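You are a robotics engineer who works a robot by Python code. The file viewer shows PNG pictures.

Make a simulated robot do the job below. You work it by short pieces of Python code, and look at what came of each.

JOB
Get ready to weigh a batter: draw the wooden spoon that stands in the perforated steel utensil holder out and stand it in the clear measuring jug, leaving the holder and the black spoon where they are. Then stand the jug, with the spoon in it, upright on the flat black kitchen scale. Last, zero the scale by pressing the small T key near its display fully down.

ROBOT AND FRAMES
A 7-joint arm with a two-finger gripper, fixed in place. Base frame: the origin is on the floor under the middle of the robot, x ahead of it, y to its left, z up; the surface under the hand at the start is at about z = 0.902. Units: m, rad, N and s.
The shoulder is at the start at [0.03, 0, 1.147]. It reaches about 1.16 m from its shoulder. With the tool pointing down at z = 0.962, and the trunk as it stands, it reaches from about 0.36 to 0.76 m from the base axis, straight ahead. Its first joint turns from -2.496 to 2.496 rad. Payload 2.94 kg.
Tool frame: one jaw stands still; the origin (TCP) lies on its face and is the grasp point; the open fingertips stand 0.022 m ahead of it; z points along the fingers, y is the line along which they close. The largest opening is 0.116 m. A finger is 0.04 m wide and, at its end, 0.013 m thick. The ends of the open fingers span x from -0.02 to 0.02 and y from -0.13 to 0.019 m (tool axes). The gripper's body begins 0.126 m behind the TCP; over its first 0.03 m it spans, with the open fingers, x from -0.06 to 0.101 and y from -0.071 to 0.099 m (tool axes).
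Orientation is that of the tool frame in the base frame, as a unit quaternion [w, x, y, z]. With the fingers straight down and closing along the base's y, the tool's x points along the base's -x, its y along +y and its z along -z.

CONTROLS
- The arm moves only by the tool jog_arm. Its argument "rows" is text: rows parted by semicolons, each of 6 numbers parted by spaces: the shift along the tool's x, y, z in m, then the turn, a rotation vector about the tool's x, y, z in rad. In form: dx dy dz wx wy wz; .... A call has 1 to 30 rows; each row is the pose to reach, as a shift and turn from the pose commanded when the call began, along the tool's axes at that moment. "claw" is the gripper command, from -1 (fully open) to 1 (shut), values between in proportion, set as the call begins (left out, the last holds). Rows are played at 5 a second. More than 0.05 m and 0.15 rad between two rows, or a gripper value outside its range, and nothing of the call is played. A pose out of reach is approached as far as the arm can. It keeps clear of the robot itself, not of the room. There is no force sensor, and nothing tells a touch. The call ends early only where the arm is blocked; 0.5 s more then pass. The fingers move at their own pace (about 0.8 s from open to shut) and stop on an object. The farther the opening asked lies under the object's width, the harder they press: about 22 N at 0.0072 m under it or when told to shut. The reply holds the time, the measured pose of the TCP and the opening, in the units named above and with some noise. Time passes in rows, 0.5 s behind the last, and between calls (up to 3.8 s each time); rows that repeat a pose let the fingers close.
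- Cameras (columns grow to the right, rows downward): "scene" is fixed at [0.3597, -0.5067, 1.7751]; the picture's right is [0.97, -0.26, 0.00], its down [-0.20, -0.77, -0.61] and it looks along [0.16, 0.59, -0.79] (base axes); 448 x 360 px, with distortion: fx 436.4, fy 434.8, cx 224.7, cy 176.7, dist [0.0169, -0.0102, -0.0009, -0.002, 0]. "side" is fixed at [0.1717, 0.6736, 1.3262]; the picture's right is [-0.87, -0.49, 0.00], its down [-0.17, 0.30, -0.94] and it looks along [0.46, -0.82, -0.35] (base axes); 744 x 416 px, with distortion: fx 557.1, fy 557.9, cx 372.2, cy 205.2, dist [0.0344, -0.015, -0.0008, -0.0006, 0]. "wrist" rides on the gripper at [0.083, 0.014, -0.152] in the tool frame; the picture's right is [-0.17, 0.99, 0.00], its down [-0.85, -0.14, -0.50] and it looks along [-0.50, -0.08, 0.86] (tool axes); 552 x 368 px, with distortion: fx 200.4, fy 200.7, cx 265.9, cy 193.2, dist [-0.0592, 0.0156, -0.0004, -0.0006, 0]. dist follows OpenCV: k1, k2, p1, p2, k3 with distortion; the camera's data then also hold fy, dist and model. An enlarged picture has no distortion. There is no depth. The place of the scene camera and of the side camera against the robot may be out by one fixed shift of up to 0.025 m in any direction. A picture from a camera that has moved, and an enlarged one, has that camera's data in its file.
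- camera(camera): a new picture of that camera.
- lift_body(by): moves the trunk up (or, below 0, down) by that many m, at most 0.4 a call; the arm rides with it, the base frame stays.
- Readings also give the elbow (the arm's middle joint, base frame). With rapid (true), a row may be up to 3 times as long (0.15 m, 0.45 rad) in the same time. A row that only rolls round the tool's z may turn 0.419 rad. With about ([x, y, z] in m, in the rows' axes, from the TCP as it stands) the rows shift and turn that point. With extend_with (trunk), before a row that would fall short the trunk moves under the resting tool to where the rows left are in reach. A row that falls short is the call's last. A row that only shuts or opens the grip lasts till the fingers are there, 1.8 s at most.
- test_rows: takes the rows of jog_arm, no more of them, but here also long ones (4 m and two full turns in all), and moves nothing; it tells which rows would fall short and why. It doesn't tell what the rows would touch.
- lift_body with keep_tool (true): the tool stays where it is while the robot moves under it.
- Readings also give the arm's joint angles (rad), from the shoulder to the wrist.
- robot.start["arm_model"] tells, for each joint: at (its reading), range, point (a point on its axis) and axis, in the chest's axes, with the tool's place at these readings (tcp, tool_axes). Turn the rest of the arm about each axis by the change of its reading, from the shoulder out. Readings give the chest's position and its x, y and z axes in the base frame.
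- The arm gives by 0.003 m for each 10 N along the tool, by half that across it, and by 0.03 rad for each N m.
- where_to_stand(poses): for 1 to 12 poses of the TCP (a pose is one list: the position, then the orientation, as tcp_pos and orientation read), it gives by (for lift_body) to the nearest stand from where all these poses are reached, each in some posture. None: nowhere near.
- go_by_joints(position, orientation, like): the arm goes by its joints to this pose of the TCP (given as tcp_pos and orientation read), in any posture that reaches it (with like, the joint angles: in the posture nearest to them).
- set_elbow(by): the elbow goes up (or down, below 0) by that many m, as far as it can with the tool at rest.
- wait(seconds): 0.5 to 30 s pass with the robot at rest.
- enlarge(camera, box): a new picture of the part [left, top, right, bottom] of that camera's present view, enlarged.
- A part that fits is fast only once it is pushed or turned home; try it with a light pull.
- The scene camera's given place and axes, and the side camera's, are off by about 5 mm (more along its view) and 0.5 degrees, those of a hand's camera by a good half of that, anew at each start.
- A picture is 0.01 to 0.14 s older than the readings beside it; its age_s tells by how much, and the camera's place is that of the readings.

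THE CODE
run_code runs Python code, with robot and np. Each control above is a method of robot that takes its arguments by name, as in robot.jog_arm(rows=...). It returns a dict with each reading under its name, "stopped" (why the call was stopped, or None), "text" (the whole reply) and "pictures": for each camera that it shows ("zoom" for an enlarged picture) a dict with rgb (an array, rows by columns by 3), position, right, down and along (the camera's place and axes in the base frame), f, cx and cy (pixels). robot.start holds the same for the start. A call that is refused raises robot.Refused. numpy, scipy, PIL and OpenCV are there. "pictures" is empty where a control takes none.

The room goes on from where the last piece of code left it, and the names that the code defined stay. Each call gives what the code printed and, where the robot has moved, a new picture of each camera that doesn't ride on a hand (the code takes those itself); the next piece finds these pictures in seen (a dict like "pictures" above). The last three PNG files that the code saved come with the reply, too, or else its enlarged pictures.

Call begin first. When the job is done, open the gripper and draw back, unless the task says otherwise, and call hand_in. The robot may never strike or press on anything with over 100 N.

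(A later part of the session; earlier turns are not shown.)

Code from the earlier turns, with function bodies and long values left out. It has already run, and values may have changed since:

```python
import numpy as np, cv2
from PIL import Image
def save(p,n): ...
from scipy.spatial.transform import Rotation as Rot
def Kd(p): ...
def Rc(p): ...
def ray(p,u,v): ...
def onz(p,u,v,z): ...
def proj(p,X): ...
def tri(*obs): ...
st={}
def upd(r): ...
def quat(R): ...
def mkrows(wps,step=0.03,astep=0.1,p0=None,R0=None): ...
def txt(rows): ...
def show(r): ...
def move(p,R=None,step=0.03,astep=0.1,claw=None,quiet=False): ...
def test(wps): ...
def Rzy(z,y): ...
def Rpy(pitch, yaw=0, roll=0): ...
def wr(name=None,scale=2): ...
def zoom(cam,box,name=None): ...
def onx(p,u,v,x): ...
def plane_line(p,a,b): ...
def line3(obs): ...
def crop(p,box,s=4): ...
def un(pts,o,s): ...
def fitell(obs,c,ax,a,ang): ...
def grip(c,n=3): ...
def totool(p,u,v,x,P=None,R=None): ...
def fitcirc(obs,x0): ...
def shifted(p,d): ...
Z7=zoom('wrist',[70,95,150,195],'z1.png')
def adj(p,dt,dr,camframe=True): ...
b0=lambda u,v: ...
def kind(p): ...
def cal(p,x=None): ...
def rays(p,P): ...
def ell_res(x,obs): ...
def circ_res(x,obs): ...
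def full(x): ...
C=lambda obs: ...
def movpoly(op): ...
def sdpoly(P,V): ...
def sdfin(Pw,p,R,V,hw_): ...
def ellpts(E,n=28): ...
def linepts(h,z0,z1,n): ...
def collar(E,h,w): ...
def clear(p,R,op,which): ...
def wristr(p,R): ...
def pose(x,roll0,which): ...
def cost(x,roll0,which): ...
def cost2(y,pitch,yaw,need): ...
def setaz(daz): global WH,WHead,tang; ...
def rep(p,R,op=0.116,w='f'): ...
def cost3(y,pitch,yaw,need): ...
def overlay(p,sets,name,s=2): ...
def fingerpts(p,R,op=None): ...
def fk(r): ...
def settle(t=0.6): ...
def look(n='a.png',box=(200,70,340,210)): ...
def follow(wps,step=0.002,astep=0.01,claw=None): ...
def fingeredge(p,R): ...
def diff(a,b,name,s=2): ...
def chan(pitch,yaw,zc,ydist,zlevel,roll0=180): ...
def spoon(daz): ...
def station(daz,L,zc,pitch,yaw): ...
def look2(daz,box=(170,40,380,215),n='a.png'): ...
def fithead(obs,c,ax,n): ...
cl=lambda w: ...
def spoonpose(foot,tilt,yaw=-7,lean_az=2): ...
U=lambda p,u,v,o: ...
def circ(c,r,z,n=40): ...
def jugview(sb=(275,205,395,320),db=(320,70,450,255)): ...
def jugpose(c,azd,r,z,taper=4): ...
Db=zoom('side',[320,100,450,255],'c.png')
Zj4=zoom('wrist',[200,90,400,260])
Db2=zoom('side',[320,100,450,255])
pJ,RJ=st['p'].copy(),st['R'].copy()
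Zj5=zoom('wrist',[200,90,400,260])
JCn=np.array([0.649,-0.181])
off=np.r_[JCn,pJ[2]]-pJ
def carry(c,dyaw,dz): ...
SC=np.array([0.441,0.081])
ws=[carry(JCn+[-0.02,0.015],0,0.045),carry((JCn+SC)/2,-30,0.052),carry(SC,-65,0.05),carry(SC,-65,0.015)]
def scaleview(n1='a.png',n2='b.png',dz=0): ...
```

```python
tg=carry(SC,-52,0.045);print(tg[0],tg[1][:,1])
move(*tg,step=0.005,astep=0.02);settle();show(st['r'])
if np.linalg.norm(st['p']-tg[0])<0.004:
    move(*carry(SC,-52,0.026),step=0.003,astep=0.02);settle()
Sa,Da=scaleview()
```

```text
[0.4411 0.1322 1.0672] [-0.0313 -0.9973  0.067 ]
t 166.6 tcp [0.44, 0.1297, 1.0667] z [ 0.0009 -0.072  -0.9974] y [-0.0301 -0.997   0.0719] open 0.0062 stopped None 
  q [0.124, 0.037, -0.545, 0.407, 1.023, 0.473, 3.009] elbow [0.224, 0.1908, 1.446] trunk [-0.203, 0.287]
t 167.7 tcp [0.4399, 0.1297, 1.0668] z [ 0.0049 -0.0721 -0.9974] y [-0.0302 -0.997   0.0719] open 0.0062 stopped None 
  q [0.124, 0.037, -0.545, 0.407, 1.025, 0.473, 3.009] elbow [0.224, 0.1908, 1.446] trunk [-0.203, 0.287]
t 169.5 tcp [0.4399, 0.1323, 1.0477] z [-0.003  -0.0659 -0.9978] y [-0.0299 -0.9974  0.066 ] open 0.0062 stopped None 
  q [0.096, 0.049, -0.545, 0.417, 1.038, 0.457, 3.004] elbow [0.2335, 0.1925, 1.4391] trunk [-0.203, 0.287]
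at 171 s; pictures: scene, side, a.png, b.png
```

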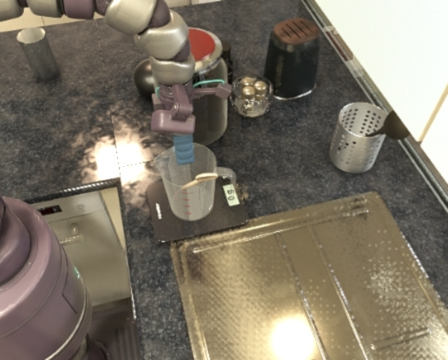

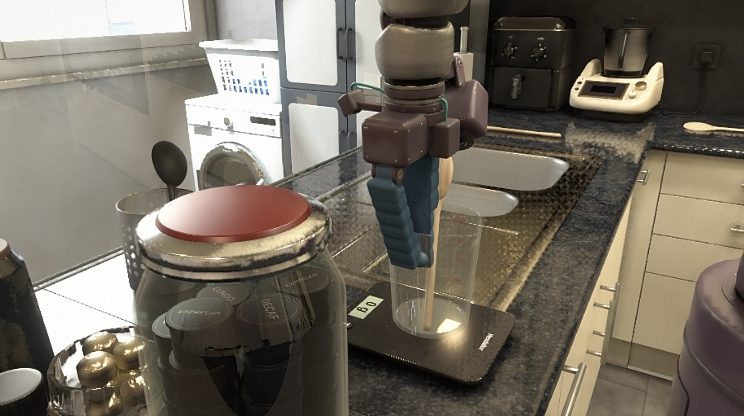

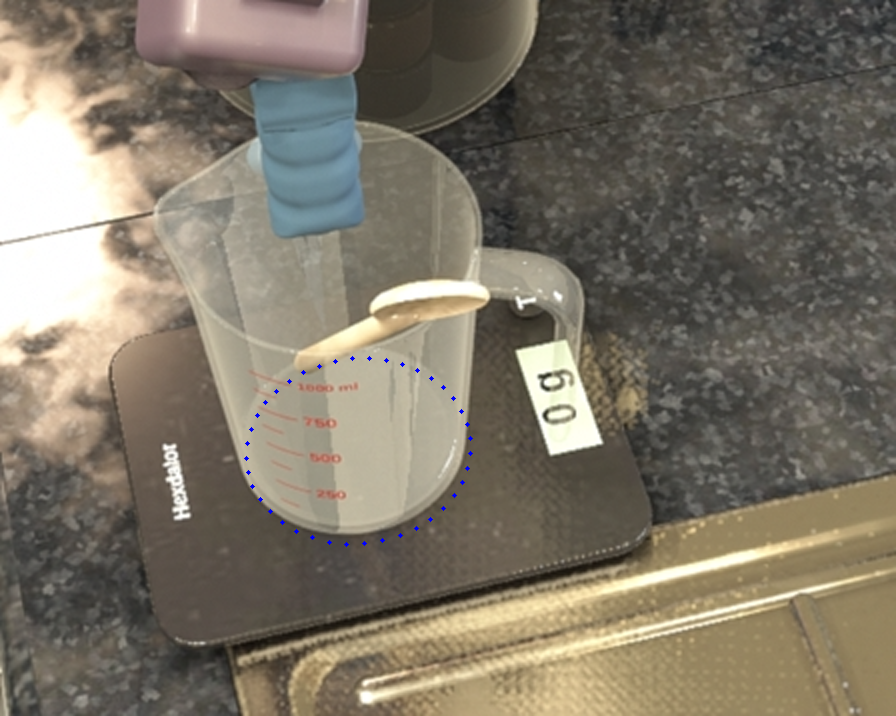

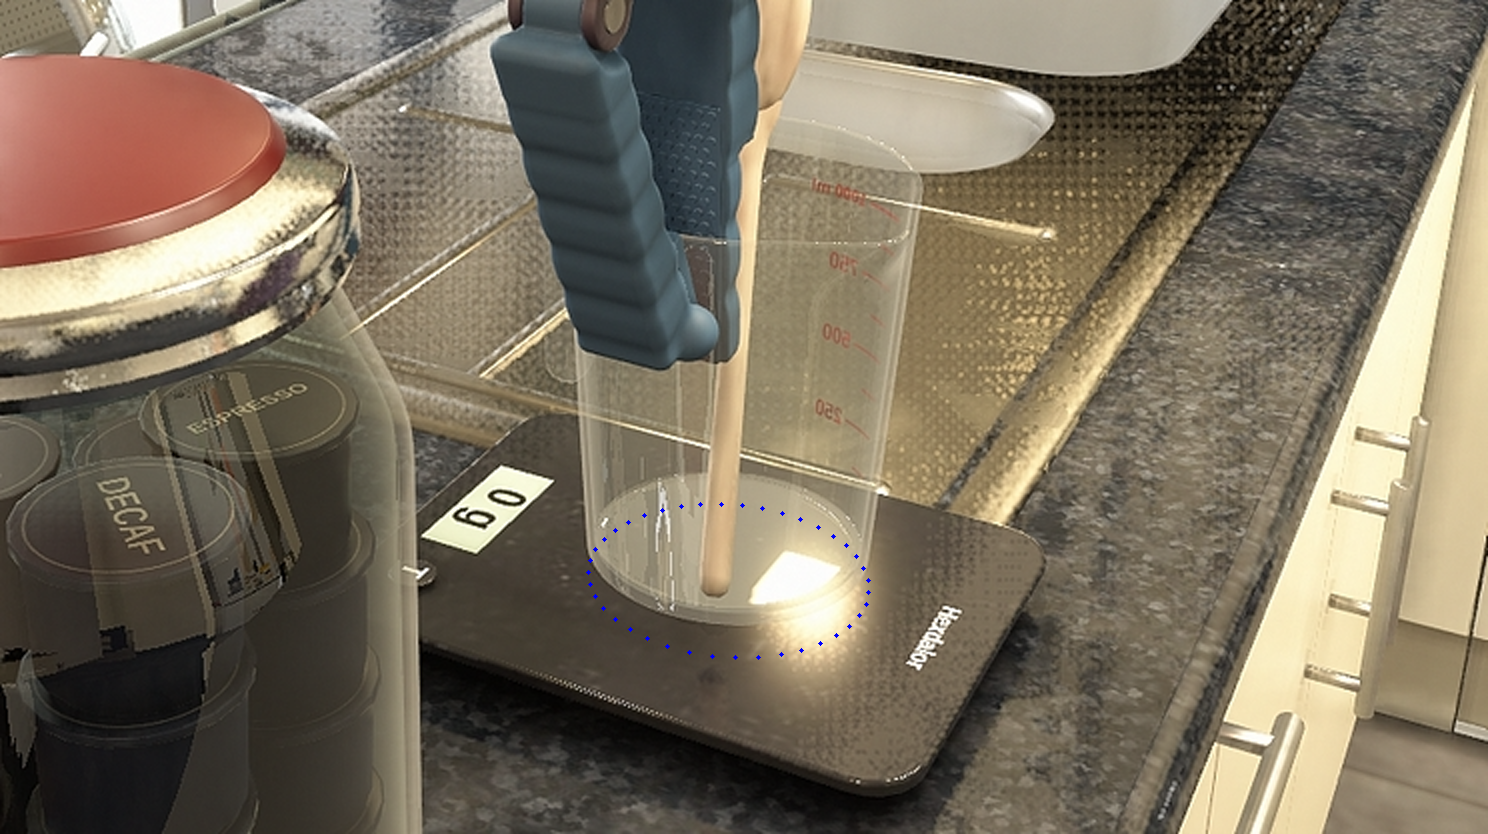

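```python
def disp():
    z=zoom('side',[345,290,390,325]);return z['rgb'][:,100:650]
ref=disp();tiles=[ref]
for i in range(7):
    R=st['R'];r=upd(robot.jog_arm(rows=txt([np.r_[R.T@np.array([0,0,-0.002]),0,0,0]]*2)));robot.wait(seconds=0.5)
    d=disp();tiles.append(d);df=(np.abs(d.astype(int)-ref.astype(int)).max(2)>70).sum();print(st['p'],df)
    if df>400: break
Image.fromarray(np.hstack([cv2.resize(t,None,fx=0.35,fy=0.35) for t in tiles])).save('c.png')
Sa,Da=scaleview()
```

```text
[0.4411 0.1316 1.0473] 0
[0.4415 0.1306 1.0445] 0
[0.4417 0.1315 1.0429] 0
[0.44   0.1308 1.0396] 0
[0.4419 0.1311 1.0385] 13521
at 176 s; pictures: scene, side, c.png, a.png, b.png
```

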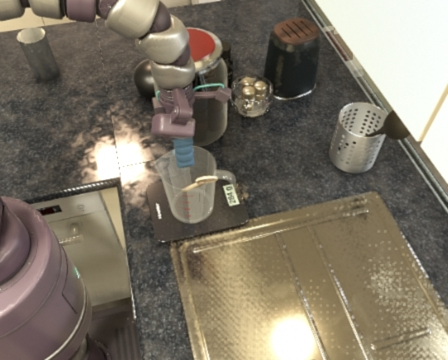

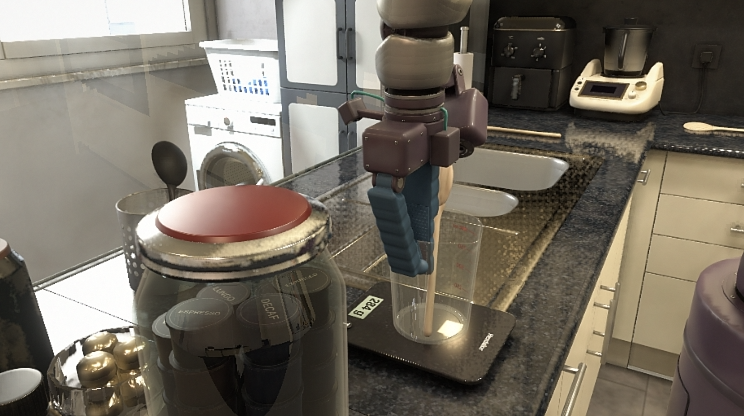

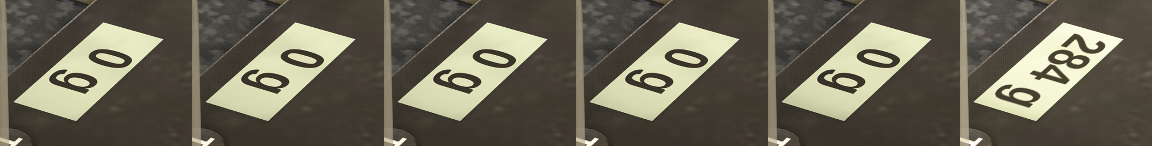

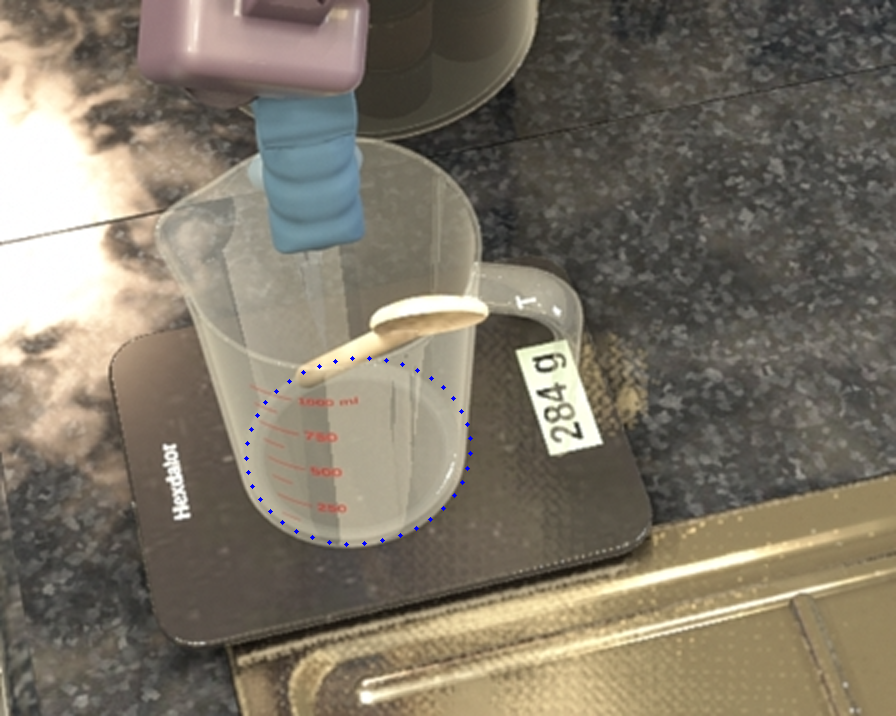

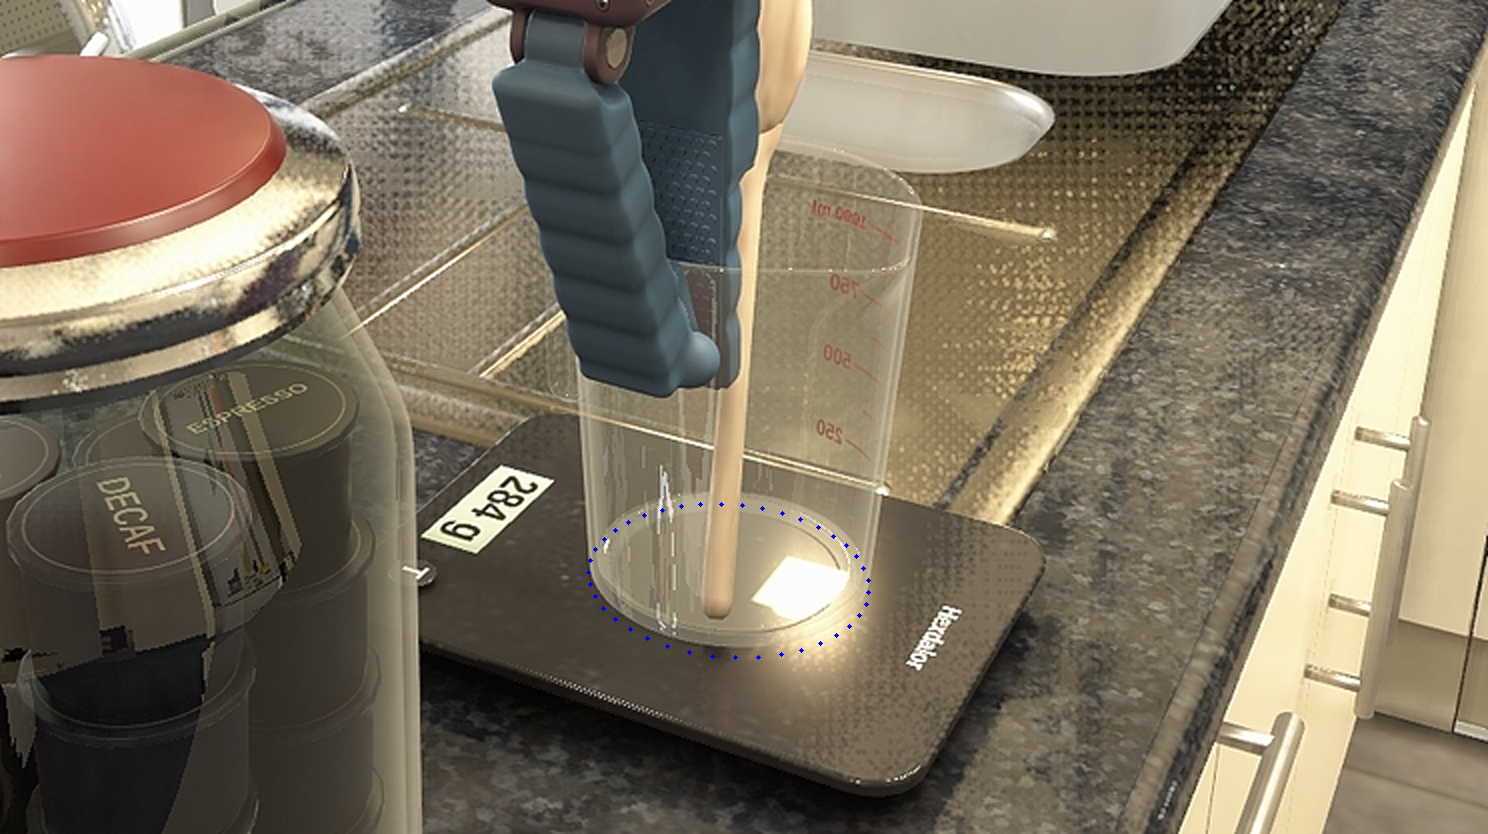

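```python
grip(cl(0.012),4);grip(cl(0.03),4)
R=st['R'];p=st['p'].copy();inw=R[:,1]*[1,1,0]
wps=[(p+0.007*inw,R),(p+0.005*inw+[0,0,0.06],R),(p+0.005*inw+[0,0,0.11],R)]
r=test(wps)
if 'every row is in reach' in r['text']:
    follow(wps[:1],step=0.0015);follow(wps[1:],step=0.008);settle()
Sa,Da=scaleview();Wk=wr('w.png')
```

```text
opening 0.012 None
opening 0.0301 None
every row is in reach
t 179.6 tcp [0.4412, 0.1245, 1.0386] z [ 0.001  -0.064  -0.9979] y [-0.0301 -0.9975  0.064 ] open 0.0301 stopped None 
  q [0.065, 0.058, -0.52, 0.431, 1.007, 0.436, 2.985] elbow [0.2367, 0.1876, 1.4377] trunk [-0.203, 0.287]
t 183.1 tcp [0.4405, 0.1254, 1.1476] z [-0.0051 -0.0659 -0.9978] y [-0.0319 -0.9973  0.066 ] open 0.0301 stopped None 
  q [0.386, -0.021, -0.567, 0.33, 1.098, 0.576, 3.009] elbow [0.2149, 0.1831, 1.4722] trunk [-0.203, 0.287]
at 184 s; pictures: scene, side, a.png, b.png, w.png
```

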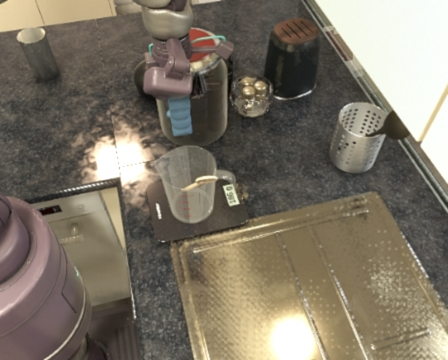

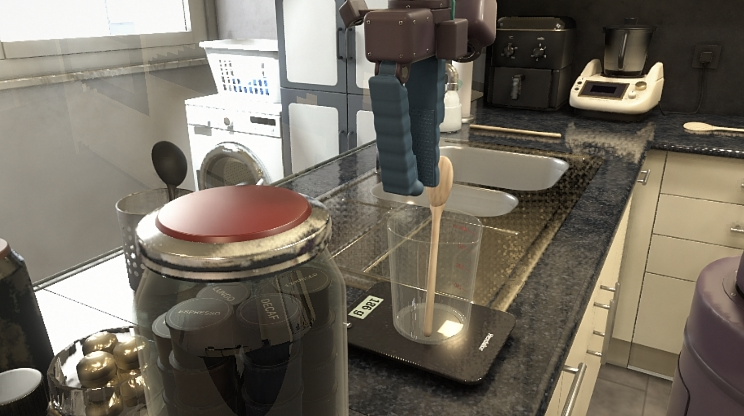

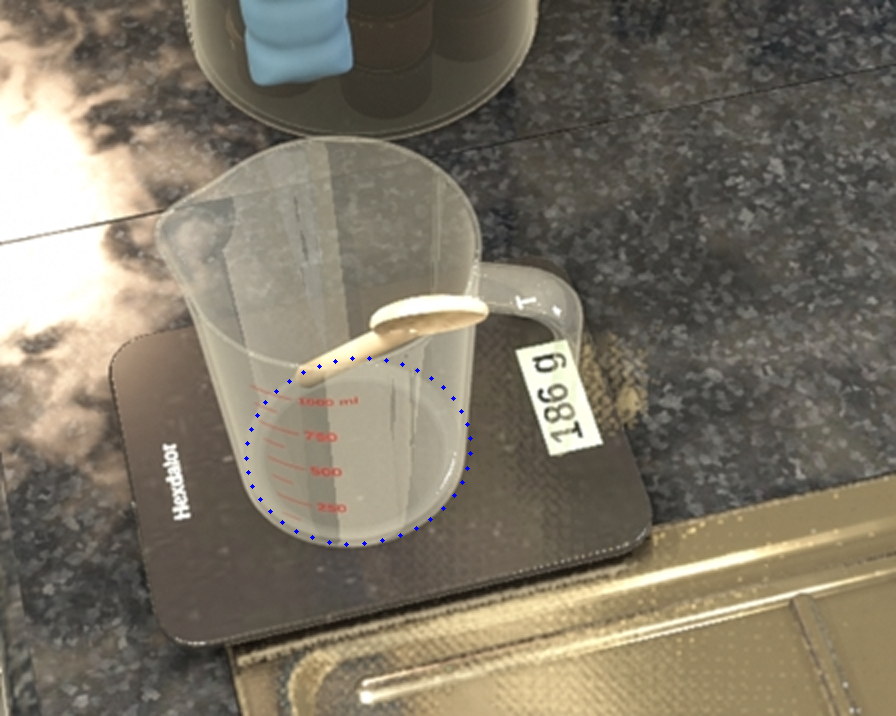

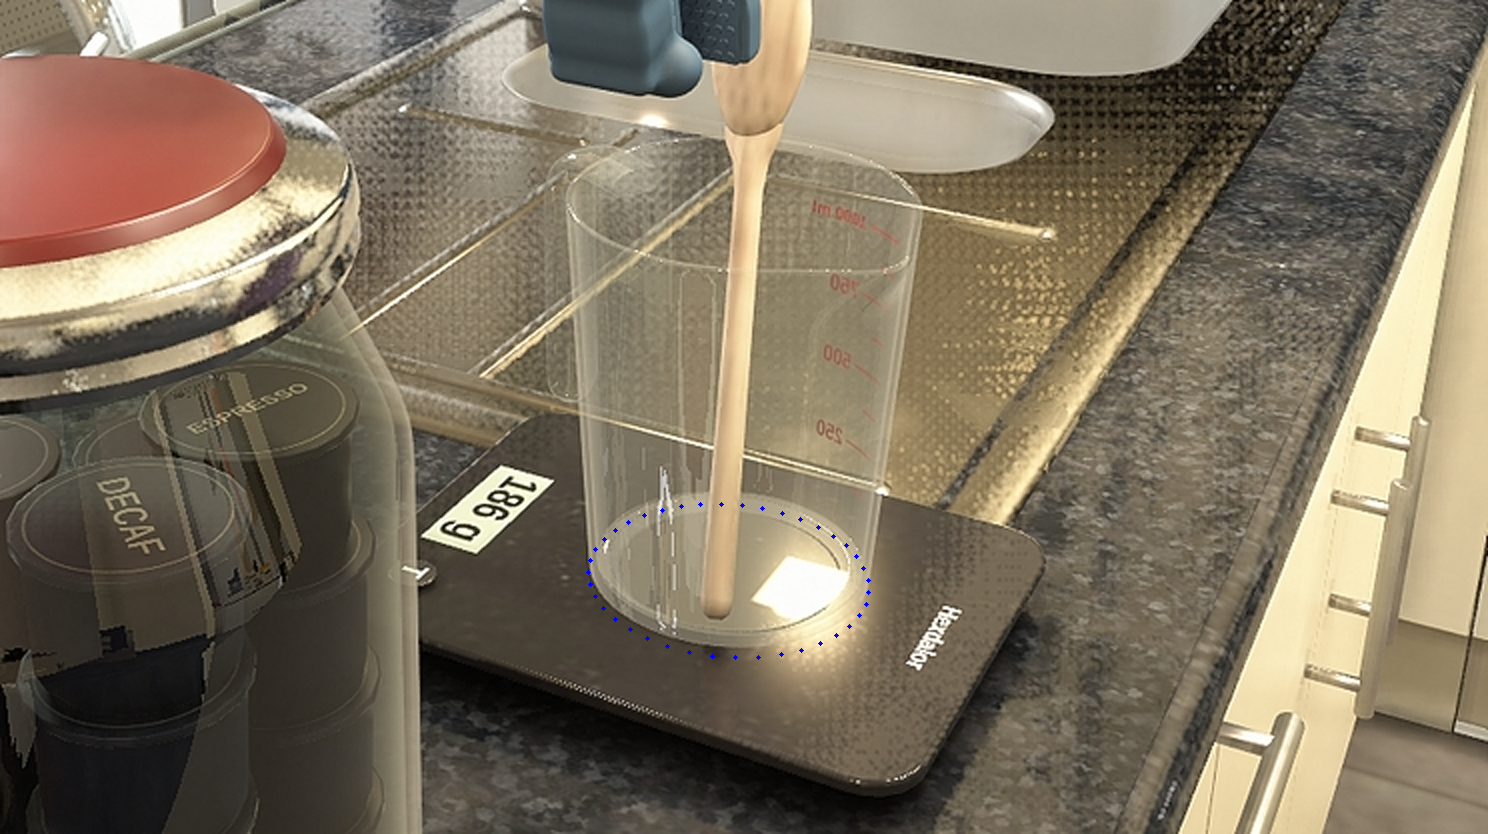

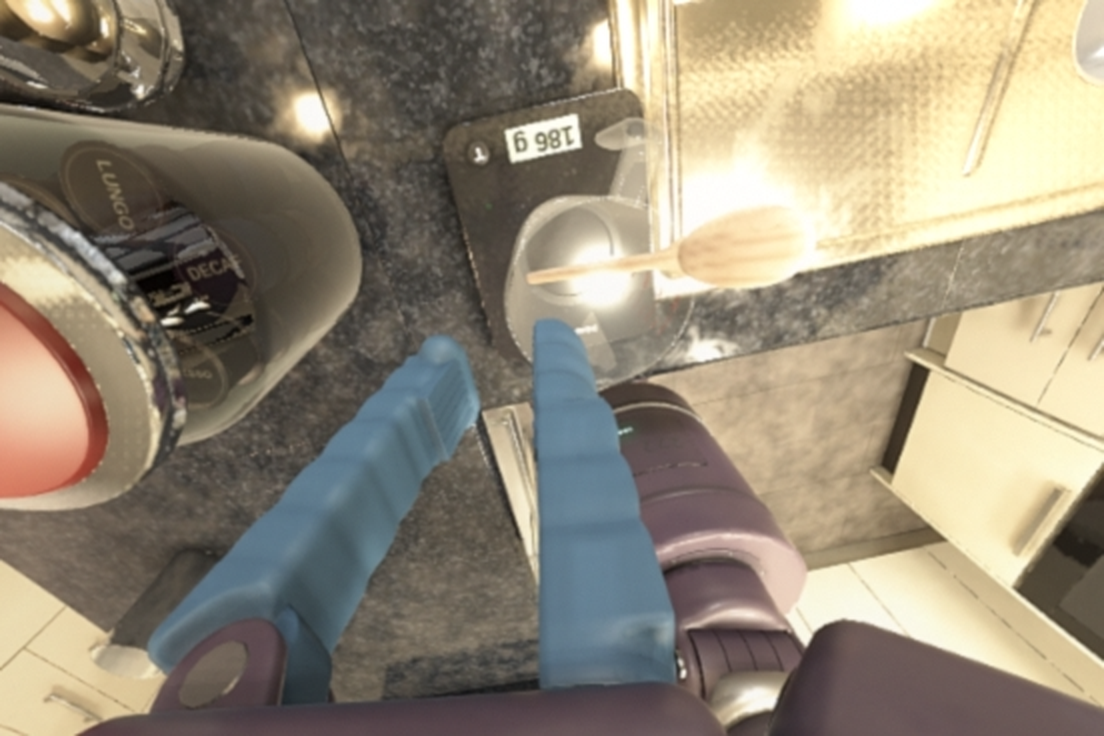

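```python
Zt=zoom('wrist',[215,45,305,105],'z1.png')
KEY=np.array([0.535,0.1394,0.922])
RK=Rpy(-15,25,180)
for s in (1,-1):
    Rt=RK@Rot.from_euler('x',6*s,degrees=True).as_matrix()
    if Rt[2,1]>0: RK2=Rt
print(RK2)
tipT=np.array([0.019,0.003,0.022])
def keypose(h,K=None): return (KEY if K is None else K)+[0,0,h]-RK2@tipT,RK2
def boxpts(p,R):
    L=[[x,y,z] for x in (-0.06,0,0.101) for y in (-0.085,0,0.099) for z in (-0.126,-0.16,-0.2)];return p+np.array(L)@R.T
B=boxpts(*keypose(0));print('to jug axis',np.sort(np.linalg.norm(B[:,:2]-[0.441,0.079],axis=1))[:4],B[np.argsort(np.linalg.norm(B[:,:2]-[0.441,0.079],axis=1))[:4]],'to jar axis',np.linalg.norm(B[:,:2]-[0.503,0.359],axis=1).min())
wa=([0.50,0.125,1.15],Rpy(0,15,180));wb=([0.53,0.13,1.09],Rpy(-8,25,180))
test([wa,wb,keypose(0.06),keypose(-0.005)])
```

```text
[[ 0.8754  0.4448 -0.1891]
 [ 0.4082 -0.8899 -0.2035]
 [-0.2588  0.101  -0.9606]]
to jug axis [0.0798 0.0892 0.0993 0.1003] [[0.4925 0.1399 1.0843]
 [0.4989 0.1469 1.117 ]
 [0.5365 0.0518 1.0943]
 [0.5065 0.155  1.1554]] to jar axis 0.10544660517185676
would fall short: row 4 (row 4: joint 7 at its end (1 is at the shoulder); short by 0.007 m and 0.0 rad; another posture of the arm reaches the last pose; with extend_with the robot looks for a place from which the rows are in reach)
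at 184 s; pictures: scene, side, z1.png
```

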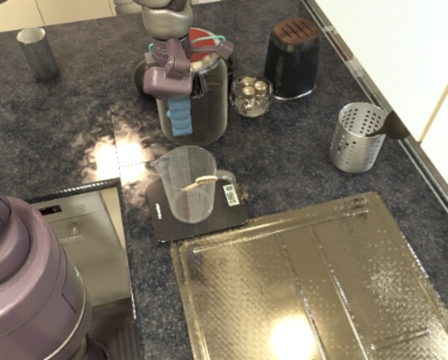

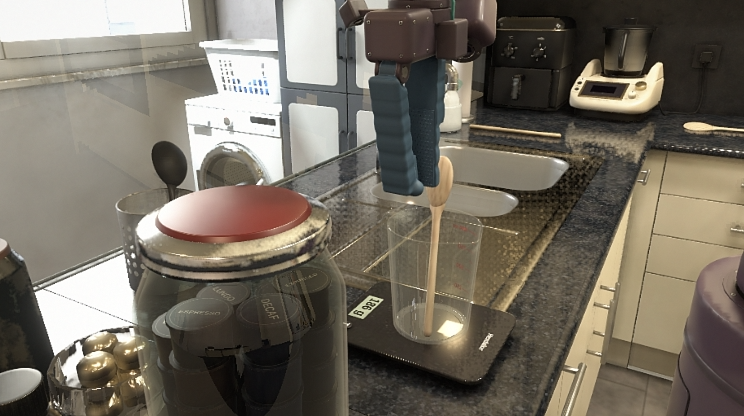

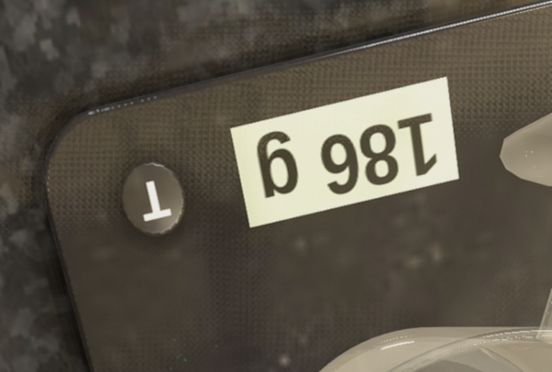

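```python
def bodypts(p,R):
    L=[[x,y,z] for x in (-0.033,0.033) for y in (-0.085,0.035) for z in (-0.11,-0.15,-0.19)]+[[-0.062,y,z] for y in (-0.025,0.025) for z in (-0.126,-0.18)]+[[x,y,z] for x in (-0.05,0.05) for y in (0.04,0.1) for z in (-0.126,-0.2)]+[[0.103,y,z] for y in (-0.005,0.035) for z in (-0.135,-0.18)]
    return p+np.array(L)@R.T
cands={}
for pit,yaw,lat in ((-14,32,4),(-14,40,4),(-12,48,4),(-10,35,4)):
    RK=Rpy(pit,yaw,180)
    RK2=max([RK@Rot.from_euler('x',lat*s,degrees=True).as_matrix() for s in (1,-1)],key=lambda R:R[2,1]);cands[pit,yaw]=RK2
    B=bodypts(*keypose(0));dj=np.linalg.norm(B[:,:2]-[0.441,0.079],axis=1);i=dj.argmin()
    print(pit,yaw,'jug',dj[i].round(3),B[i],'jar',np.linalg.norm(B[:,:2]-[0.503,0.359],axis=1).min().round(3))
    test([([0.50,0.12,1.15],Rpy(0,yaw*0.7,180)),([0.53,0.125,1.09],Rpy(-8,yaw,180)),keypose(0.06),keypose(-0.006)])
```

```text
-14 32 jug 0.07 [0.5051 0.107  1.0863] jar 0.104
every row is in reach
-14 40 jug 0.072 [0.4772 0.1408 1.083 ] jar 0.101
every row is in reach
-12 48 jug 0.06 [0.4738 0.1286 1.0813] jar 0.109
every row is in reach
-10 35 jug 0.06 [0.4975 0.099  1.083 ] jar 0.108
every row is in reach
at 184 s; pictures: scene, side
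```

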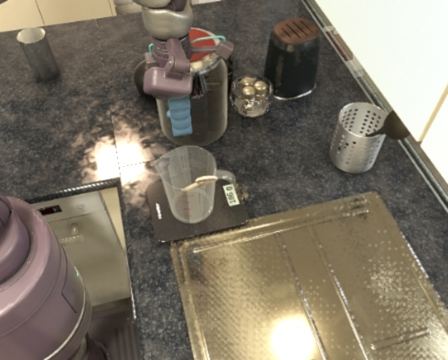

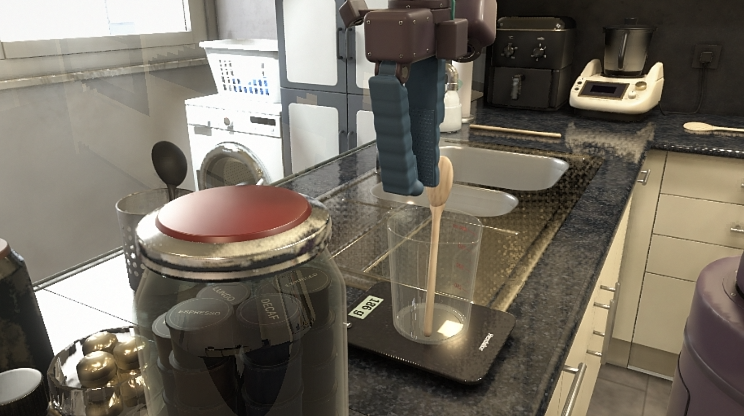

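```python
RK=Rpy(-14,33,180)
RK2=max([RK@Rot.from_euler('x',1.5*s,degrees=True).as_matrix() for s in (1,-1)],key=lambda R:R[2,1])
tipT=np.array([0.019,0.0065,0.022])
wps=[([0.50,0.115,1.155],Rpy(0,22,180)),([0.535,0.125,1.09],Rpy(-9,33,180)),keypose(0.06),keypose(-0.006)]
r=test(wps)
if 'every row is in reach' in r['text']:
    grip(1,4)
    for w_ in wps[:3]: move(*w_,step=0.012,astep=0.05,quiet=True)
    settle();show(st['r'])
    Wk=wr('w.png');c=proj(cal(Wk),KEY)[0];print(c)
    Zt1=zoom('wrist',[c[0]-48,c[1]-25,c[0]+48,c[1]+39]);overlay(Zt1,[(circ(KEY,0.009,KEY[2],16),(255,0,0)),(fingeredge(st['p'],st['R']),(255,255,0))],'a.png')
```

```text
every row is in reach
opening 0.0001 None
t 193.9 tcp [0.5217, 0.1389, 1.0044] z [-0.1854 -0.1567 -0.9701] y [ 0.5496 -0.8349  0.0298] open 0.0001 stopped None 
  q [0.311, 0.227, -0.473, 0.213, 0.59, 0.539, 2.833] elbow [0.3708, 0.1386, 1.3952] trunk [-0.197, 0.293]
[269.196 133.159]
at 194 s; pictures: scene, side, w.png, a.png
```

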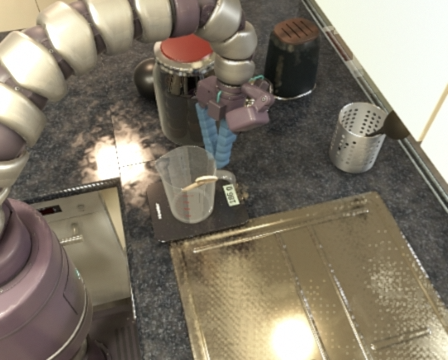

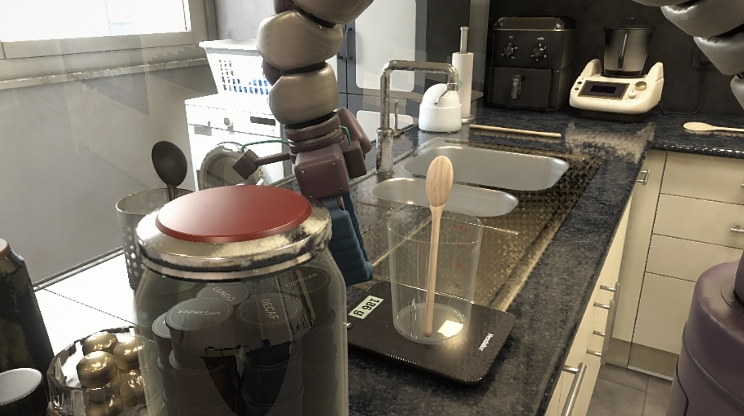

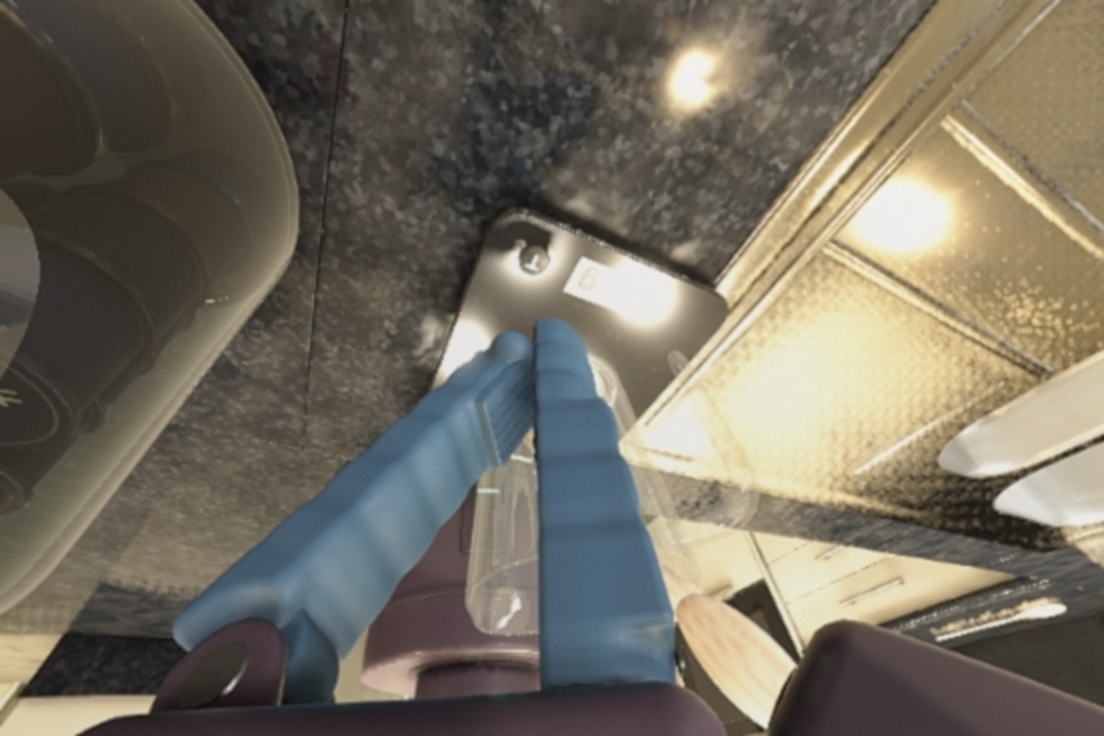

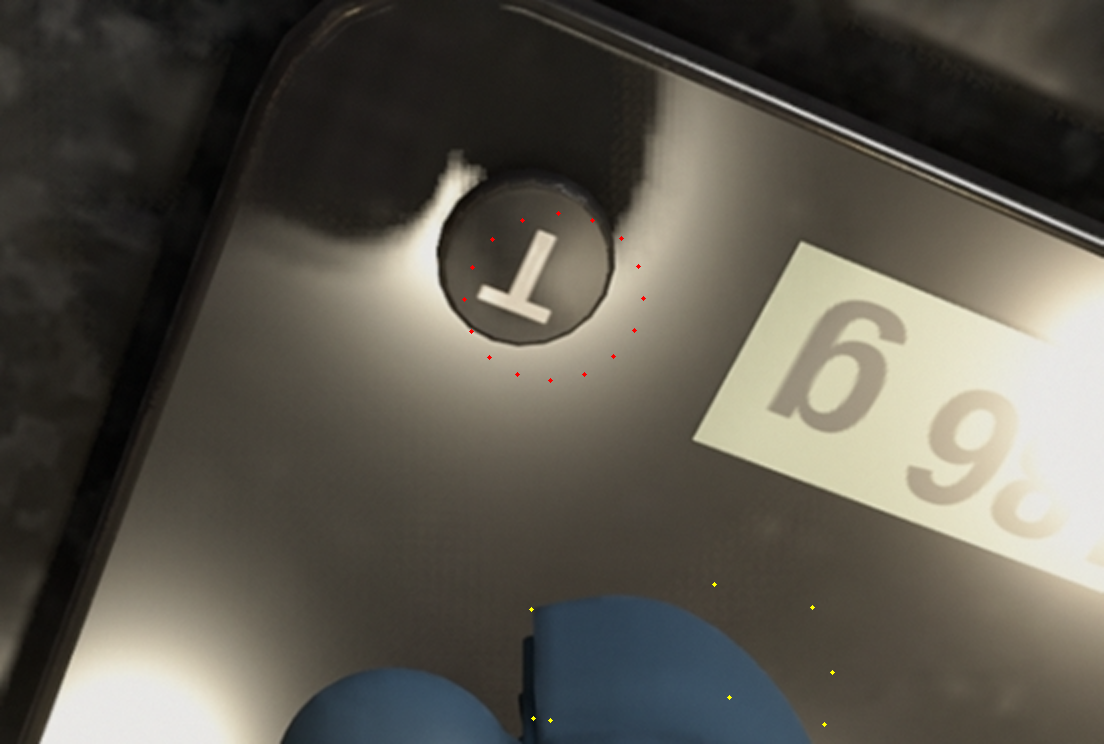

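```python
kobs=[(Zt,154,199),U(Zt1,526,266,((0,0),2)),(Z7,288,105)]
print(tri(*C(kobs)),tri(*C(kobs[:2])),onz(cal(Zt1),263,133,0.922),onz(cal(Zt),154,199,0.922))
KEY=onz(cal(Zt1),263,133,0.922)
move(*keypose(0.016),step=0.006);settle();show(st['r'])
Zt2=zoom('wrist',[226,125,322,189]);overlay(Zt2,[(circ(KEY,0.009,KEY[2],16),(255,0,0)),(fingeredge(st['p'],st['R']),(255,255,0))],'a.png')
Dk=zoom('side',[310,255,430,345],'b.png');Sk=zoom('scene',[185,140,260,210],'c.png')
```

```text
(array([0.5359, 0.1419, 0.917 ]), [0.0016, 0.0009, 0.0012]) (array([0.537 , 0.1429, 0.9212]), [0.0004, 0.0004]) [0.5371 0.1433 0.922 ] [0.5372 0.1425 0.922 ]
t 195.9 tcp [0.5225, 0.1422, 0.9653] z [-0.1854 -0.1567 -0.9701] y [ 0.5496 -0.8349  0.0298] open 0.0001 stopped None 
  q [0.298, 0.246, -0.487, 0.225, 0.586, 0.506, 2.843] elbow [0.3818, 0.1415, 1.3668] trunk [-0.197, 0.293]
t 197.0 tcp [0.5227, 0.1421, 0.965] z [-0.1959 -0.1556 -0.9682] y [ 0.5491 -0.8355  0.0232] open 0.0001 stopped None 
  q [0.302, 0.25, -0.483, 0.22, 0.578, 0.511, 2.848] elbow [0.3844, 0.1381, 1.3703] trunk [-0.197, 0.293]
at 197 s; pictures: scene, side, a.png, b.png, c.png
```

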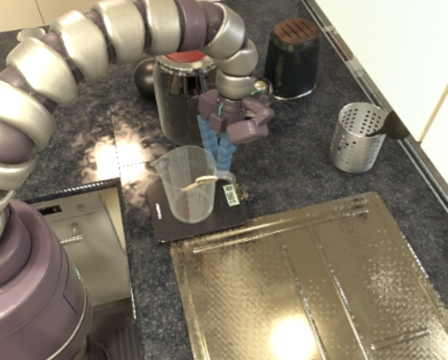

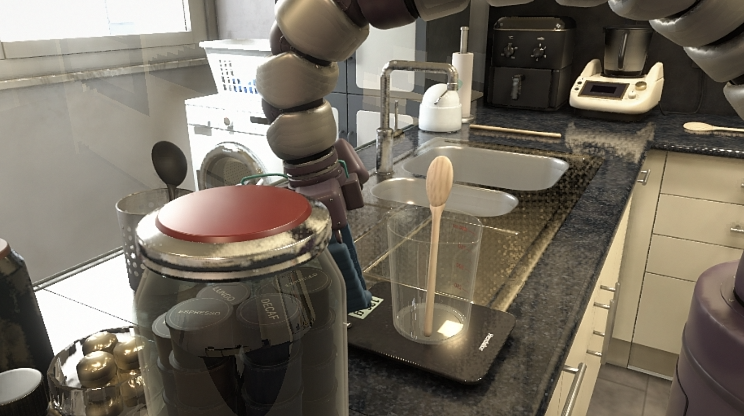

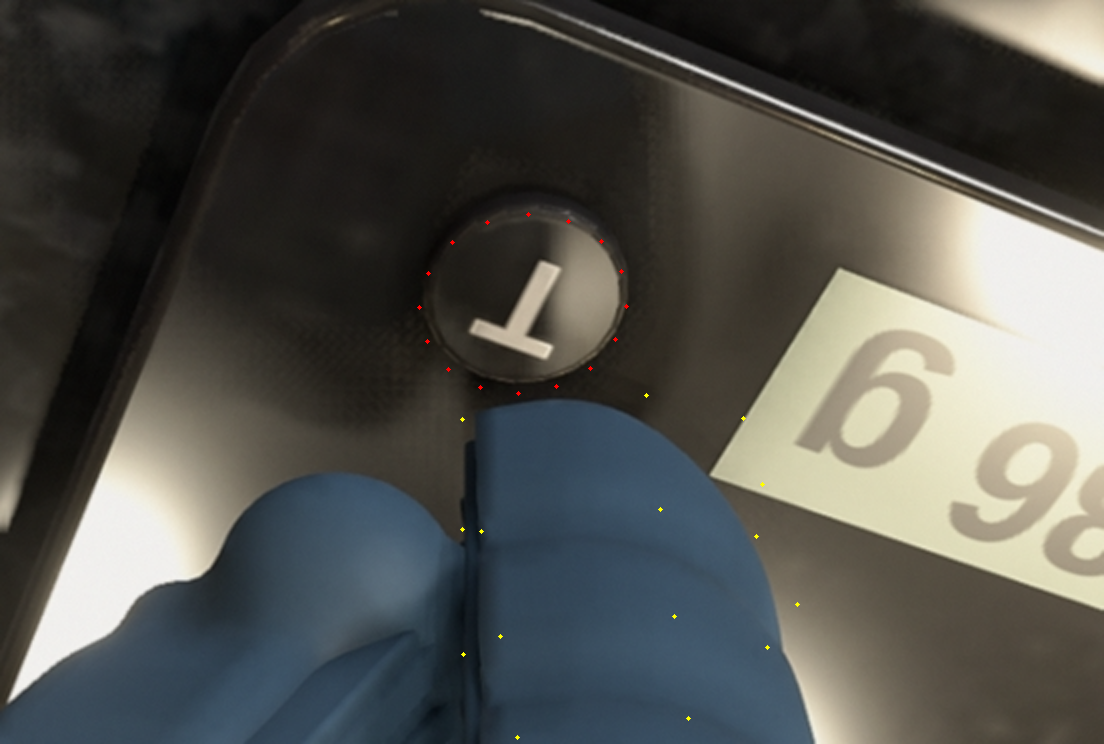

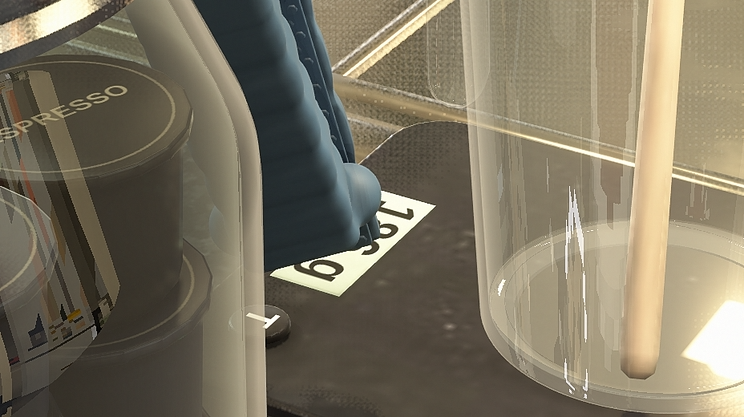

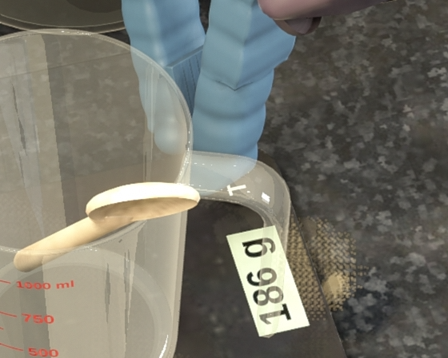

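```python
def nudge(d,n=2):
    R=RK2;v=R.T@np.array(d,float)
    r=upd(robot.jog_arm(rows=txt([np.r_[v*(i+1)/n,0,0,0] for i in range(n)])))
    if r['stopped']: print(r['text'])
    return r
def avg(n=4):
    P=[upd(robot.wait(seconds=0.5))['tcp_pos'] for i in range(n)];return np.mean(P,0)
nudge([0,0,-0.013],5);pa=avg();print(pa,pa+RK2@tipT-KEY)
Zt3=zoom('wrist',[226,125,322,189]);overlay(Zt3,[(circ(KEY,0.009,KEY[2],16),(255,0,0))],'a.png')
Dk=zoom('side',[310,255,430,345],'b.png')
```

```text
[0.5215 0.1411 0.9515] [-0.0007 -0.001   0.0037]
at 200 s; pictures: scene, side, a.png, b.png
```

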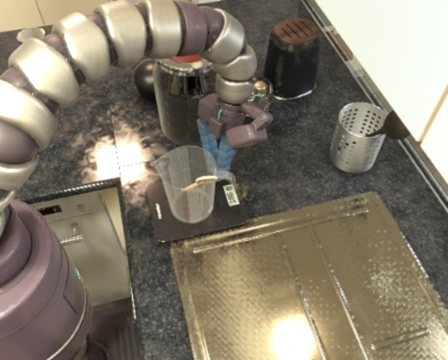

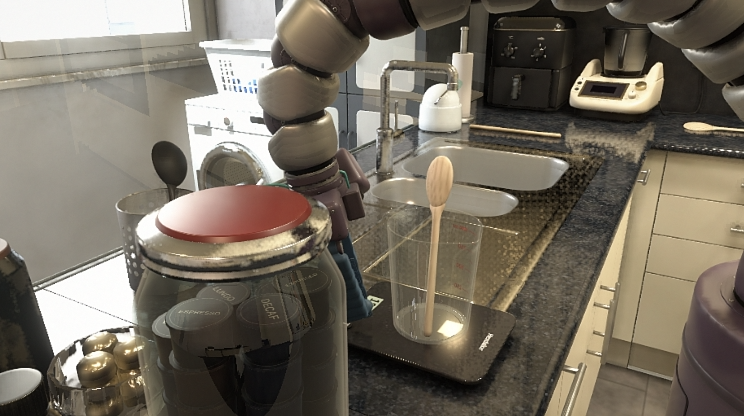

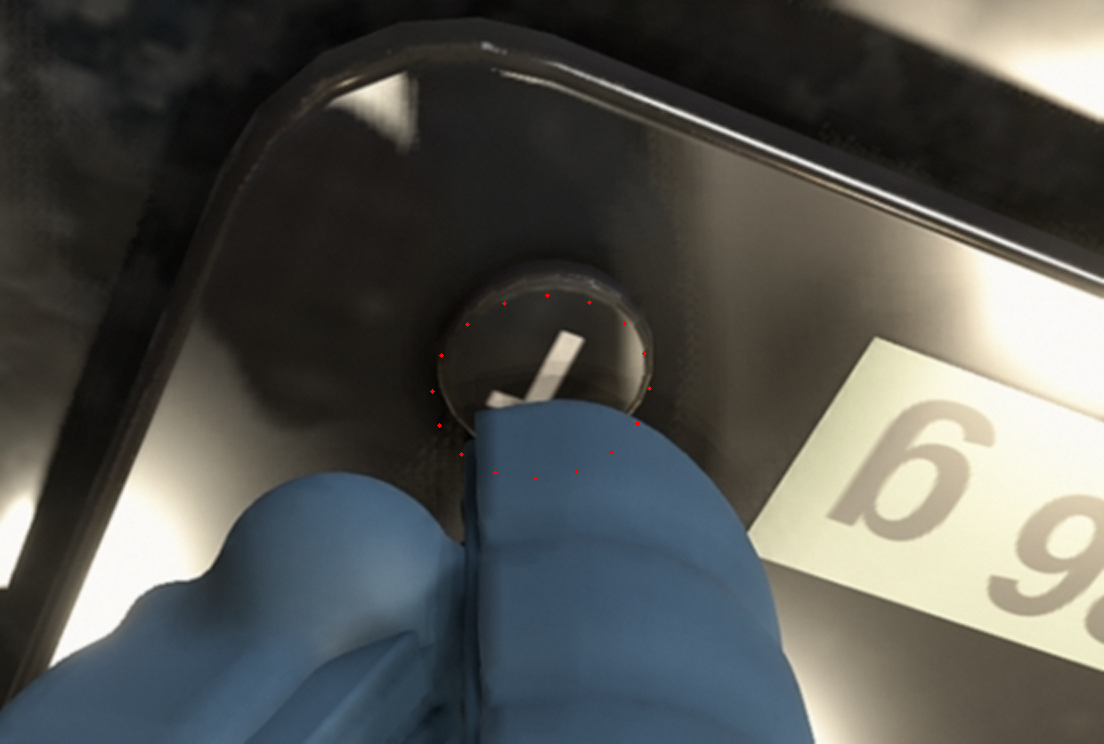

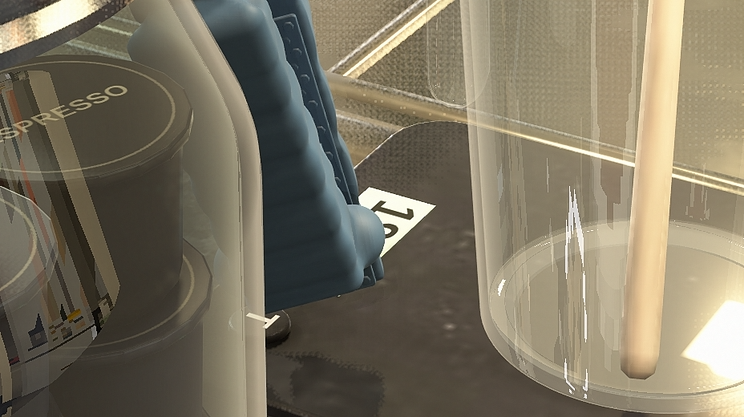

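```python
hx=RK2[:,0]*[1,1,0];hx/=np.linalg.norm(hx)
nudge(0.0025*hx);log=[];cum=0
def probe():
    pa=avg(2);Z=zoom('wrist',[226,125,322,189]);return pa,Z
def tile(Z): return Z['rgb'][100:300,190:552]
pa,Z=probe();z0=pa[2];log.append((cum,pa,Z))
for i in range(5):
    nudge([0,0,-0.0012]);cum+=0.0012;pa,Z=probe();log.append((cum,pa,Z));print(round(cum,4),pa,round(z0-pa[2],4))
T_=[tile(l[2]) for l in log]
Image.fromarray(np.vstack([np.hstack(T_[:3]),np.hstack(T_[3:6])])).save('a.png')
Dk=zoom('side',[310,255,430,345],'b.png');Sk=zoom('scene',[185,140,260,210],'c.png')
```

```text
0.0012 [0.5246 0.1419 0.9516] 0.0009
0.0024 [0.5239 0.1429 0.9496] 0.0028
0.0036 [0.5265 0.1411 0.9489] 0.0035
0.0048 [0.5234 0.1423 0.947 ] 0.0054
0.006 [0.5245 0.1423 0.9467] 0.0057
at 211 s; pictures: scene, side, a.png, b.png, c.png
```

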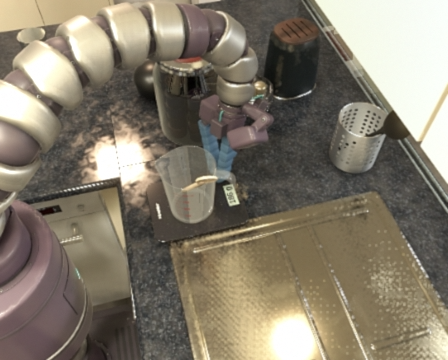

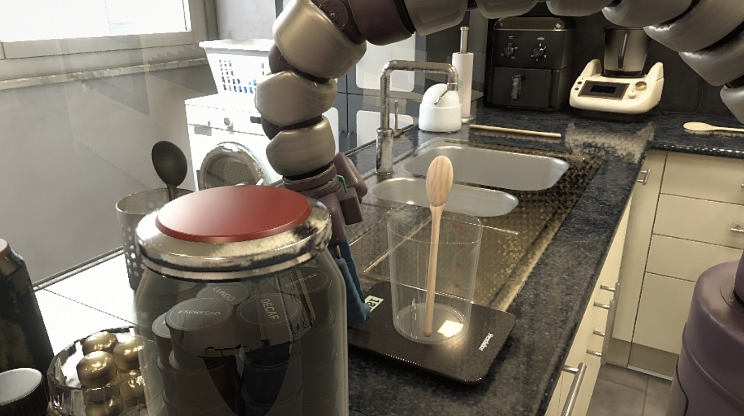

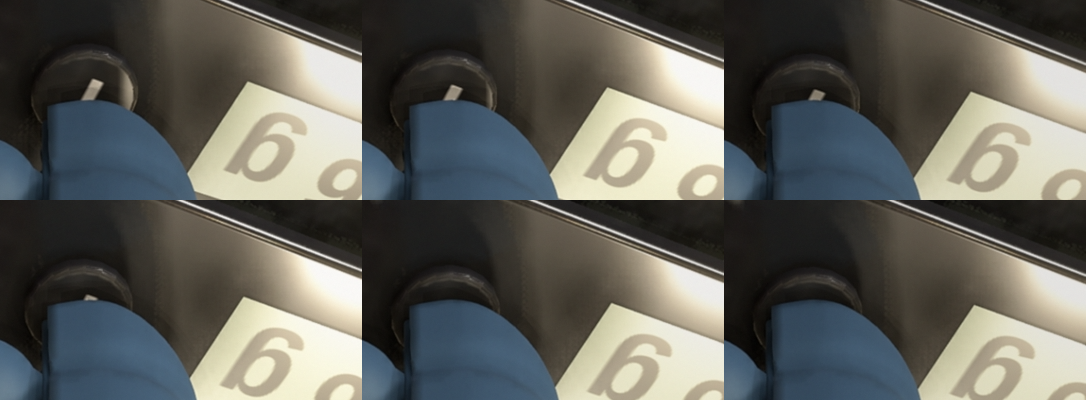

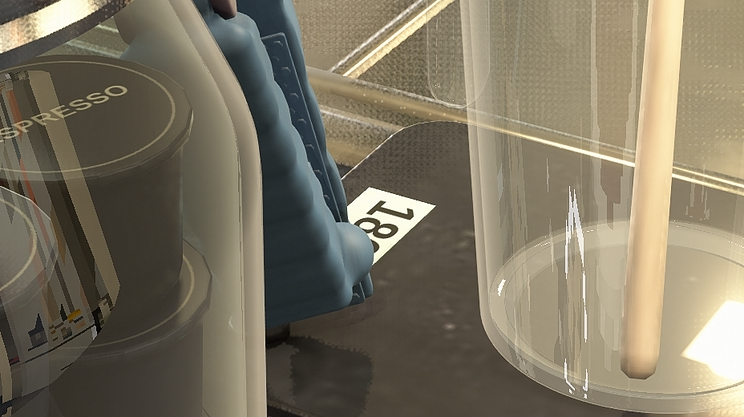

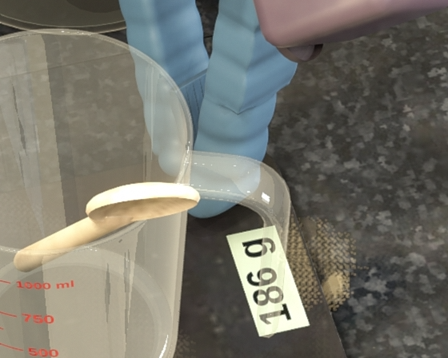

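```python
log=[log[-1]]
for i in range(3):
    nudge([0,0,-0.0012]-0.0003*hx);cum+=0.0012;pa,Z=probe();log.append((cum,pa,Z));print(round(cum,4),pa,round(z0-pa[2],4))
T_=[cv2.resize(l[2]['rgb'][120:260,200:470],None,fx=2,fy=2,interpolation=cv2.INTER_CUBIC) for l in log]
Image.fromarray(np.vstack([np.hstack(T_[:2]),np.hstack(T_[2:4])])).save('a.png')
Dk=zoom('side',[310,255,430,345],'b.png');Sk=zoom('scene',[185,140,260,210],'c.png')
```

```text
0.0072 [0.5248 0.1429 0.9456] 0.0069
0.0084 [0.5227 0.1418 0.9446] 0.0078
0.0096 [0.5227 0.1418 0.9442] 0.0082
at 215 s; pictures: scene, side, a.png, b.png, c.png
```

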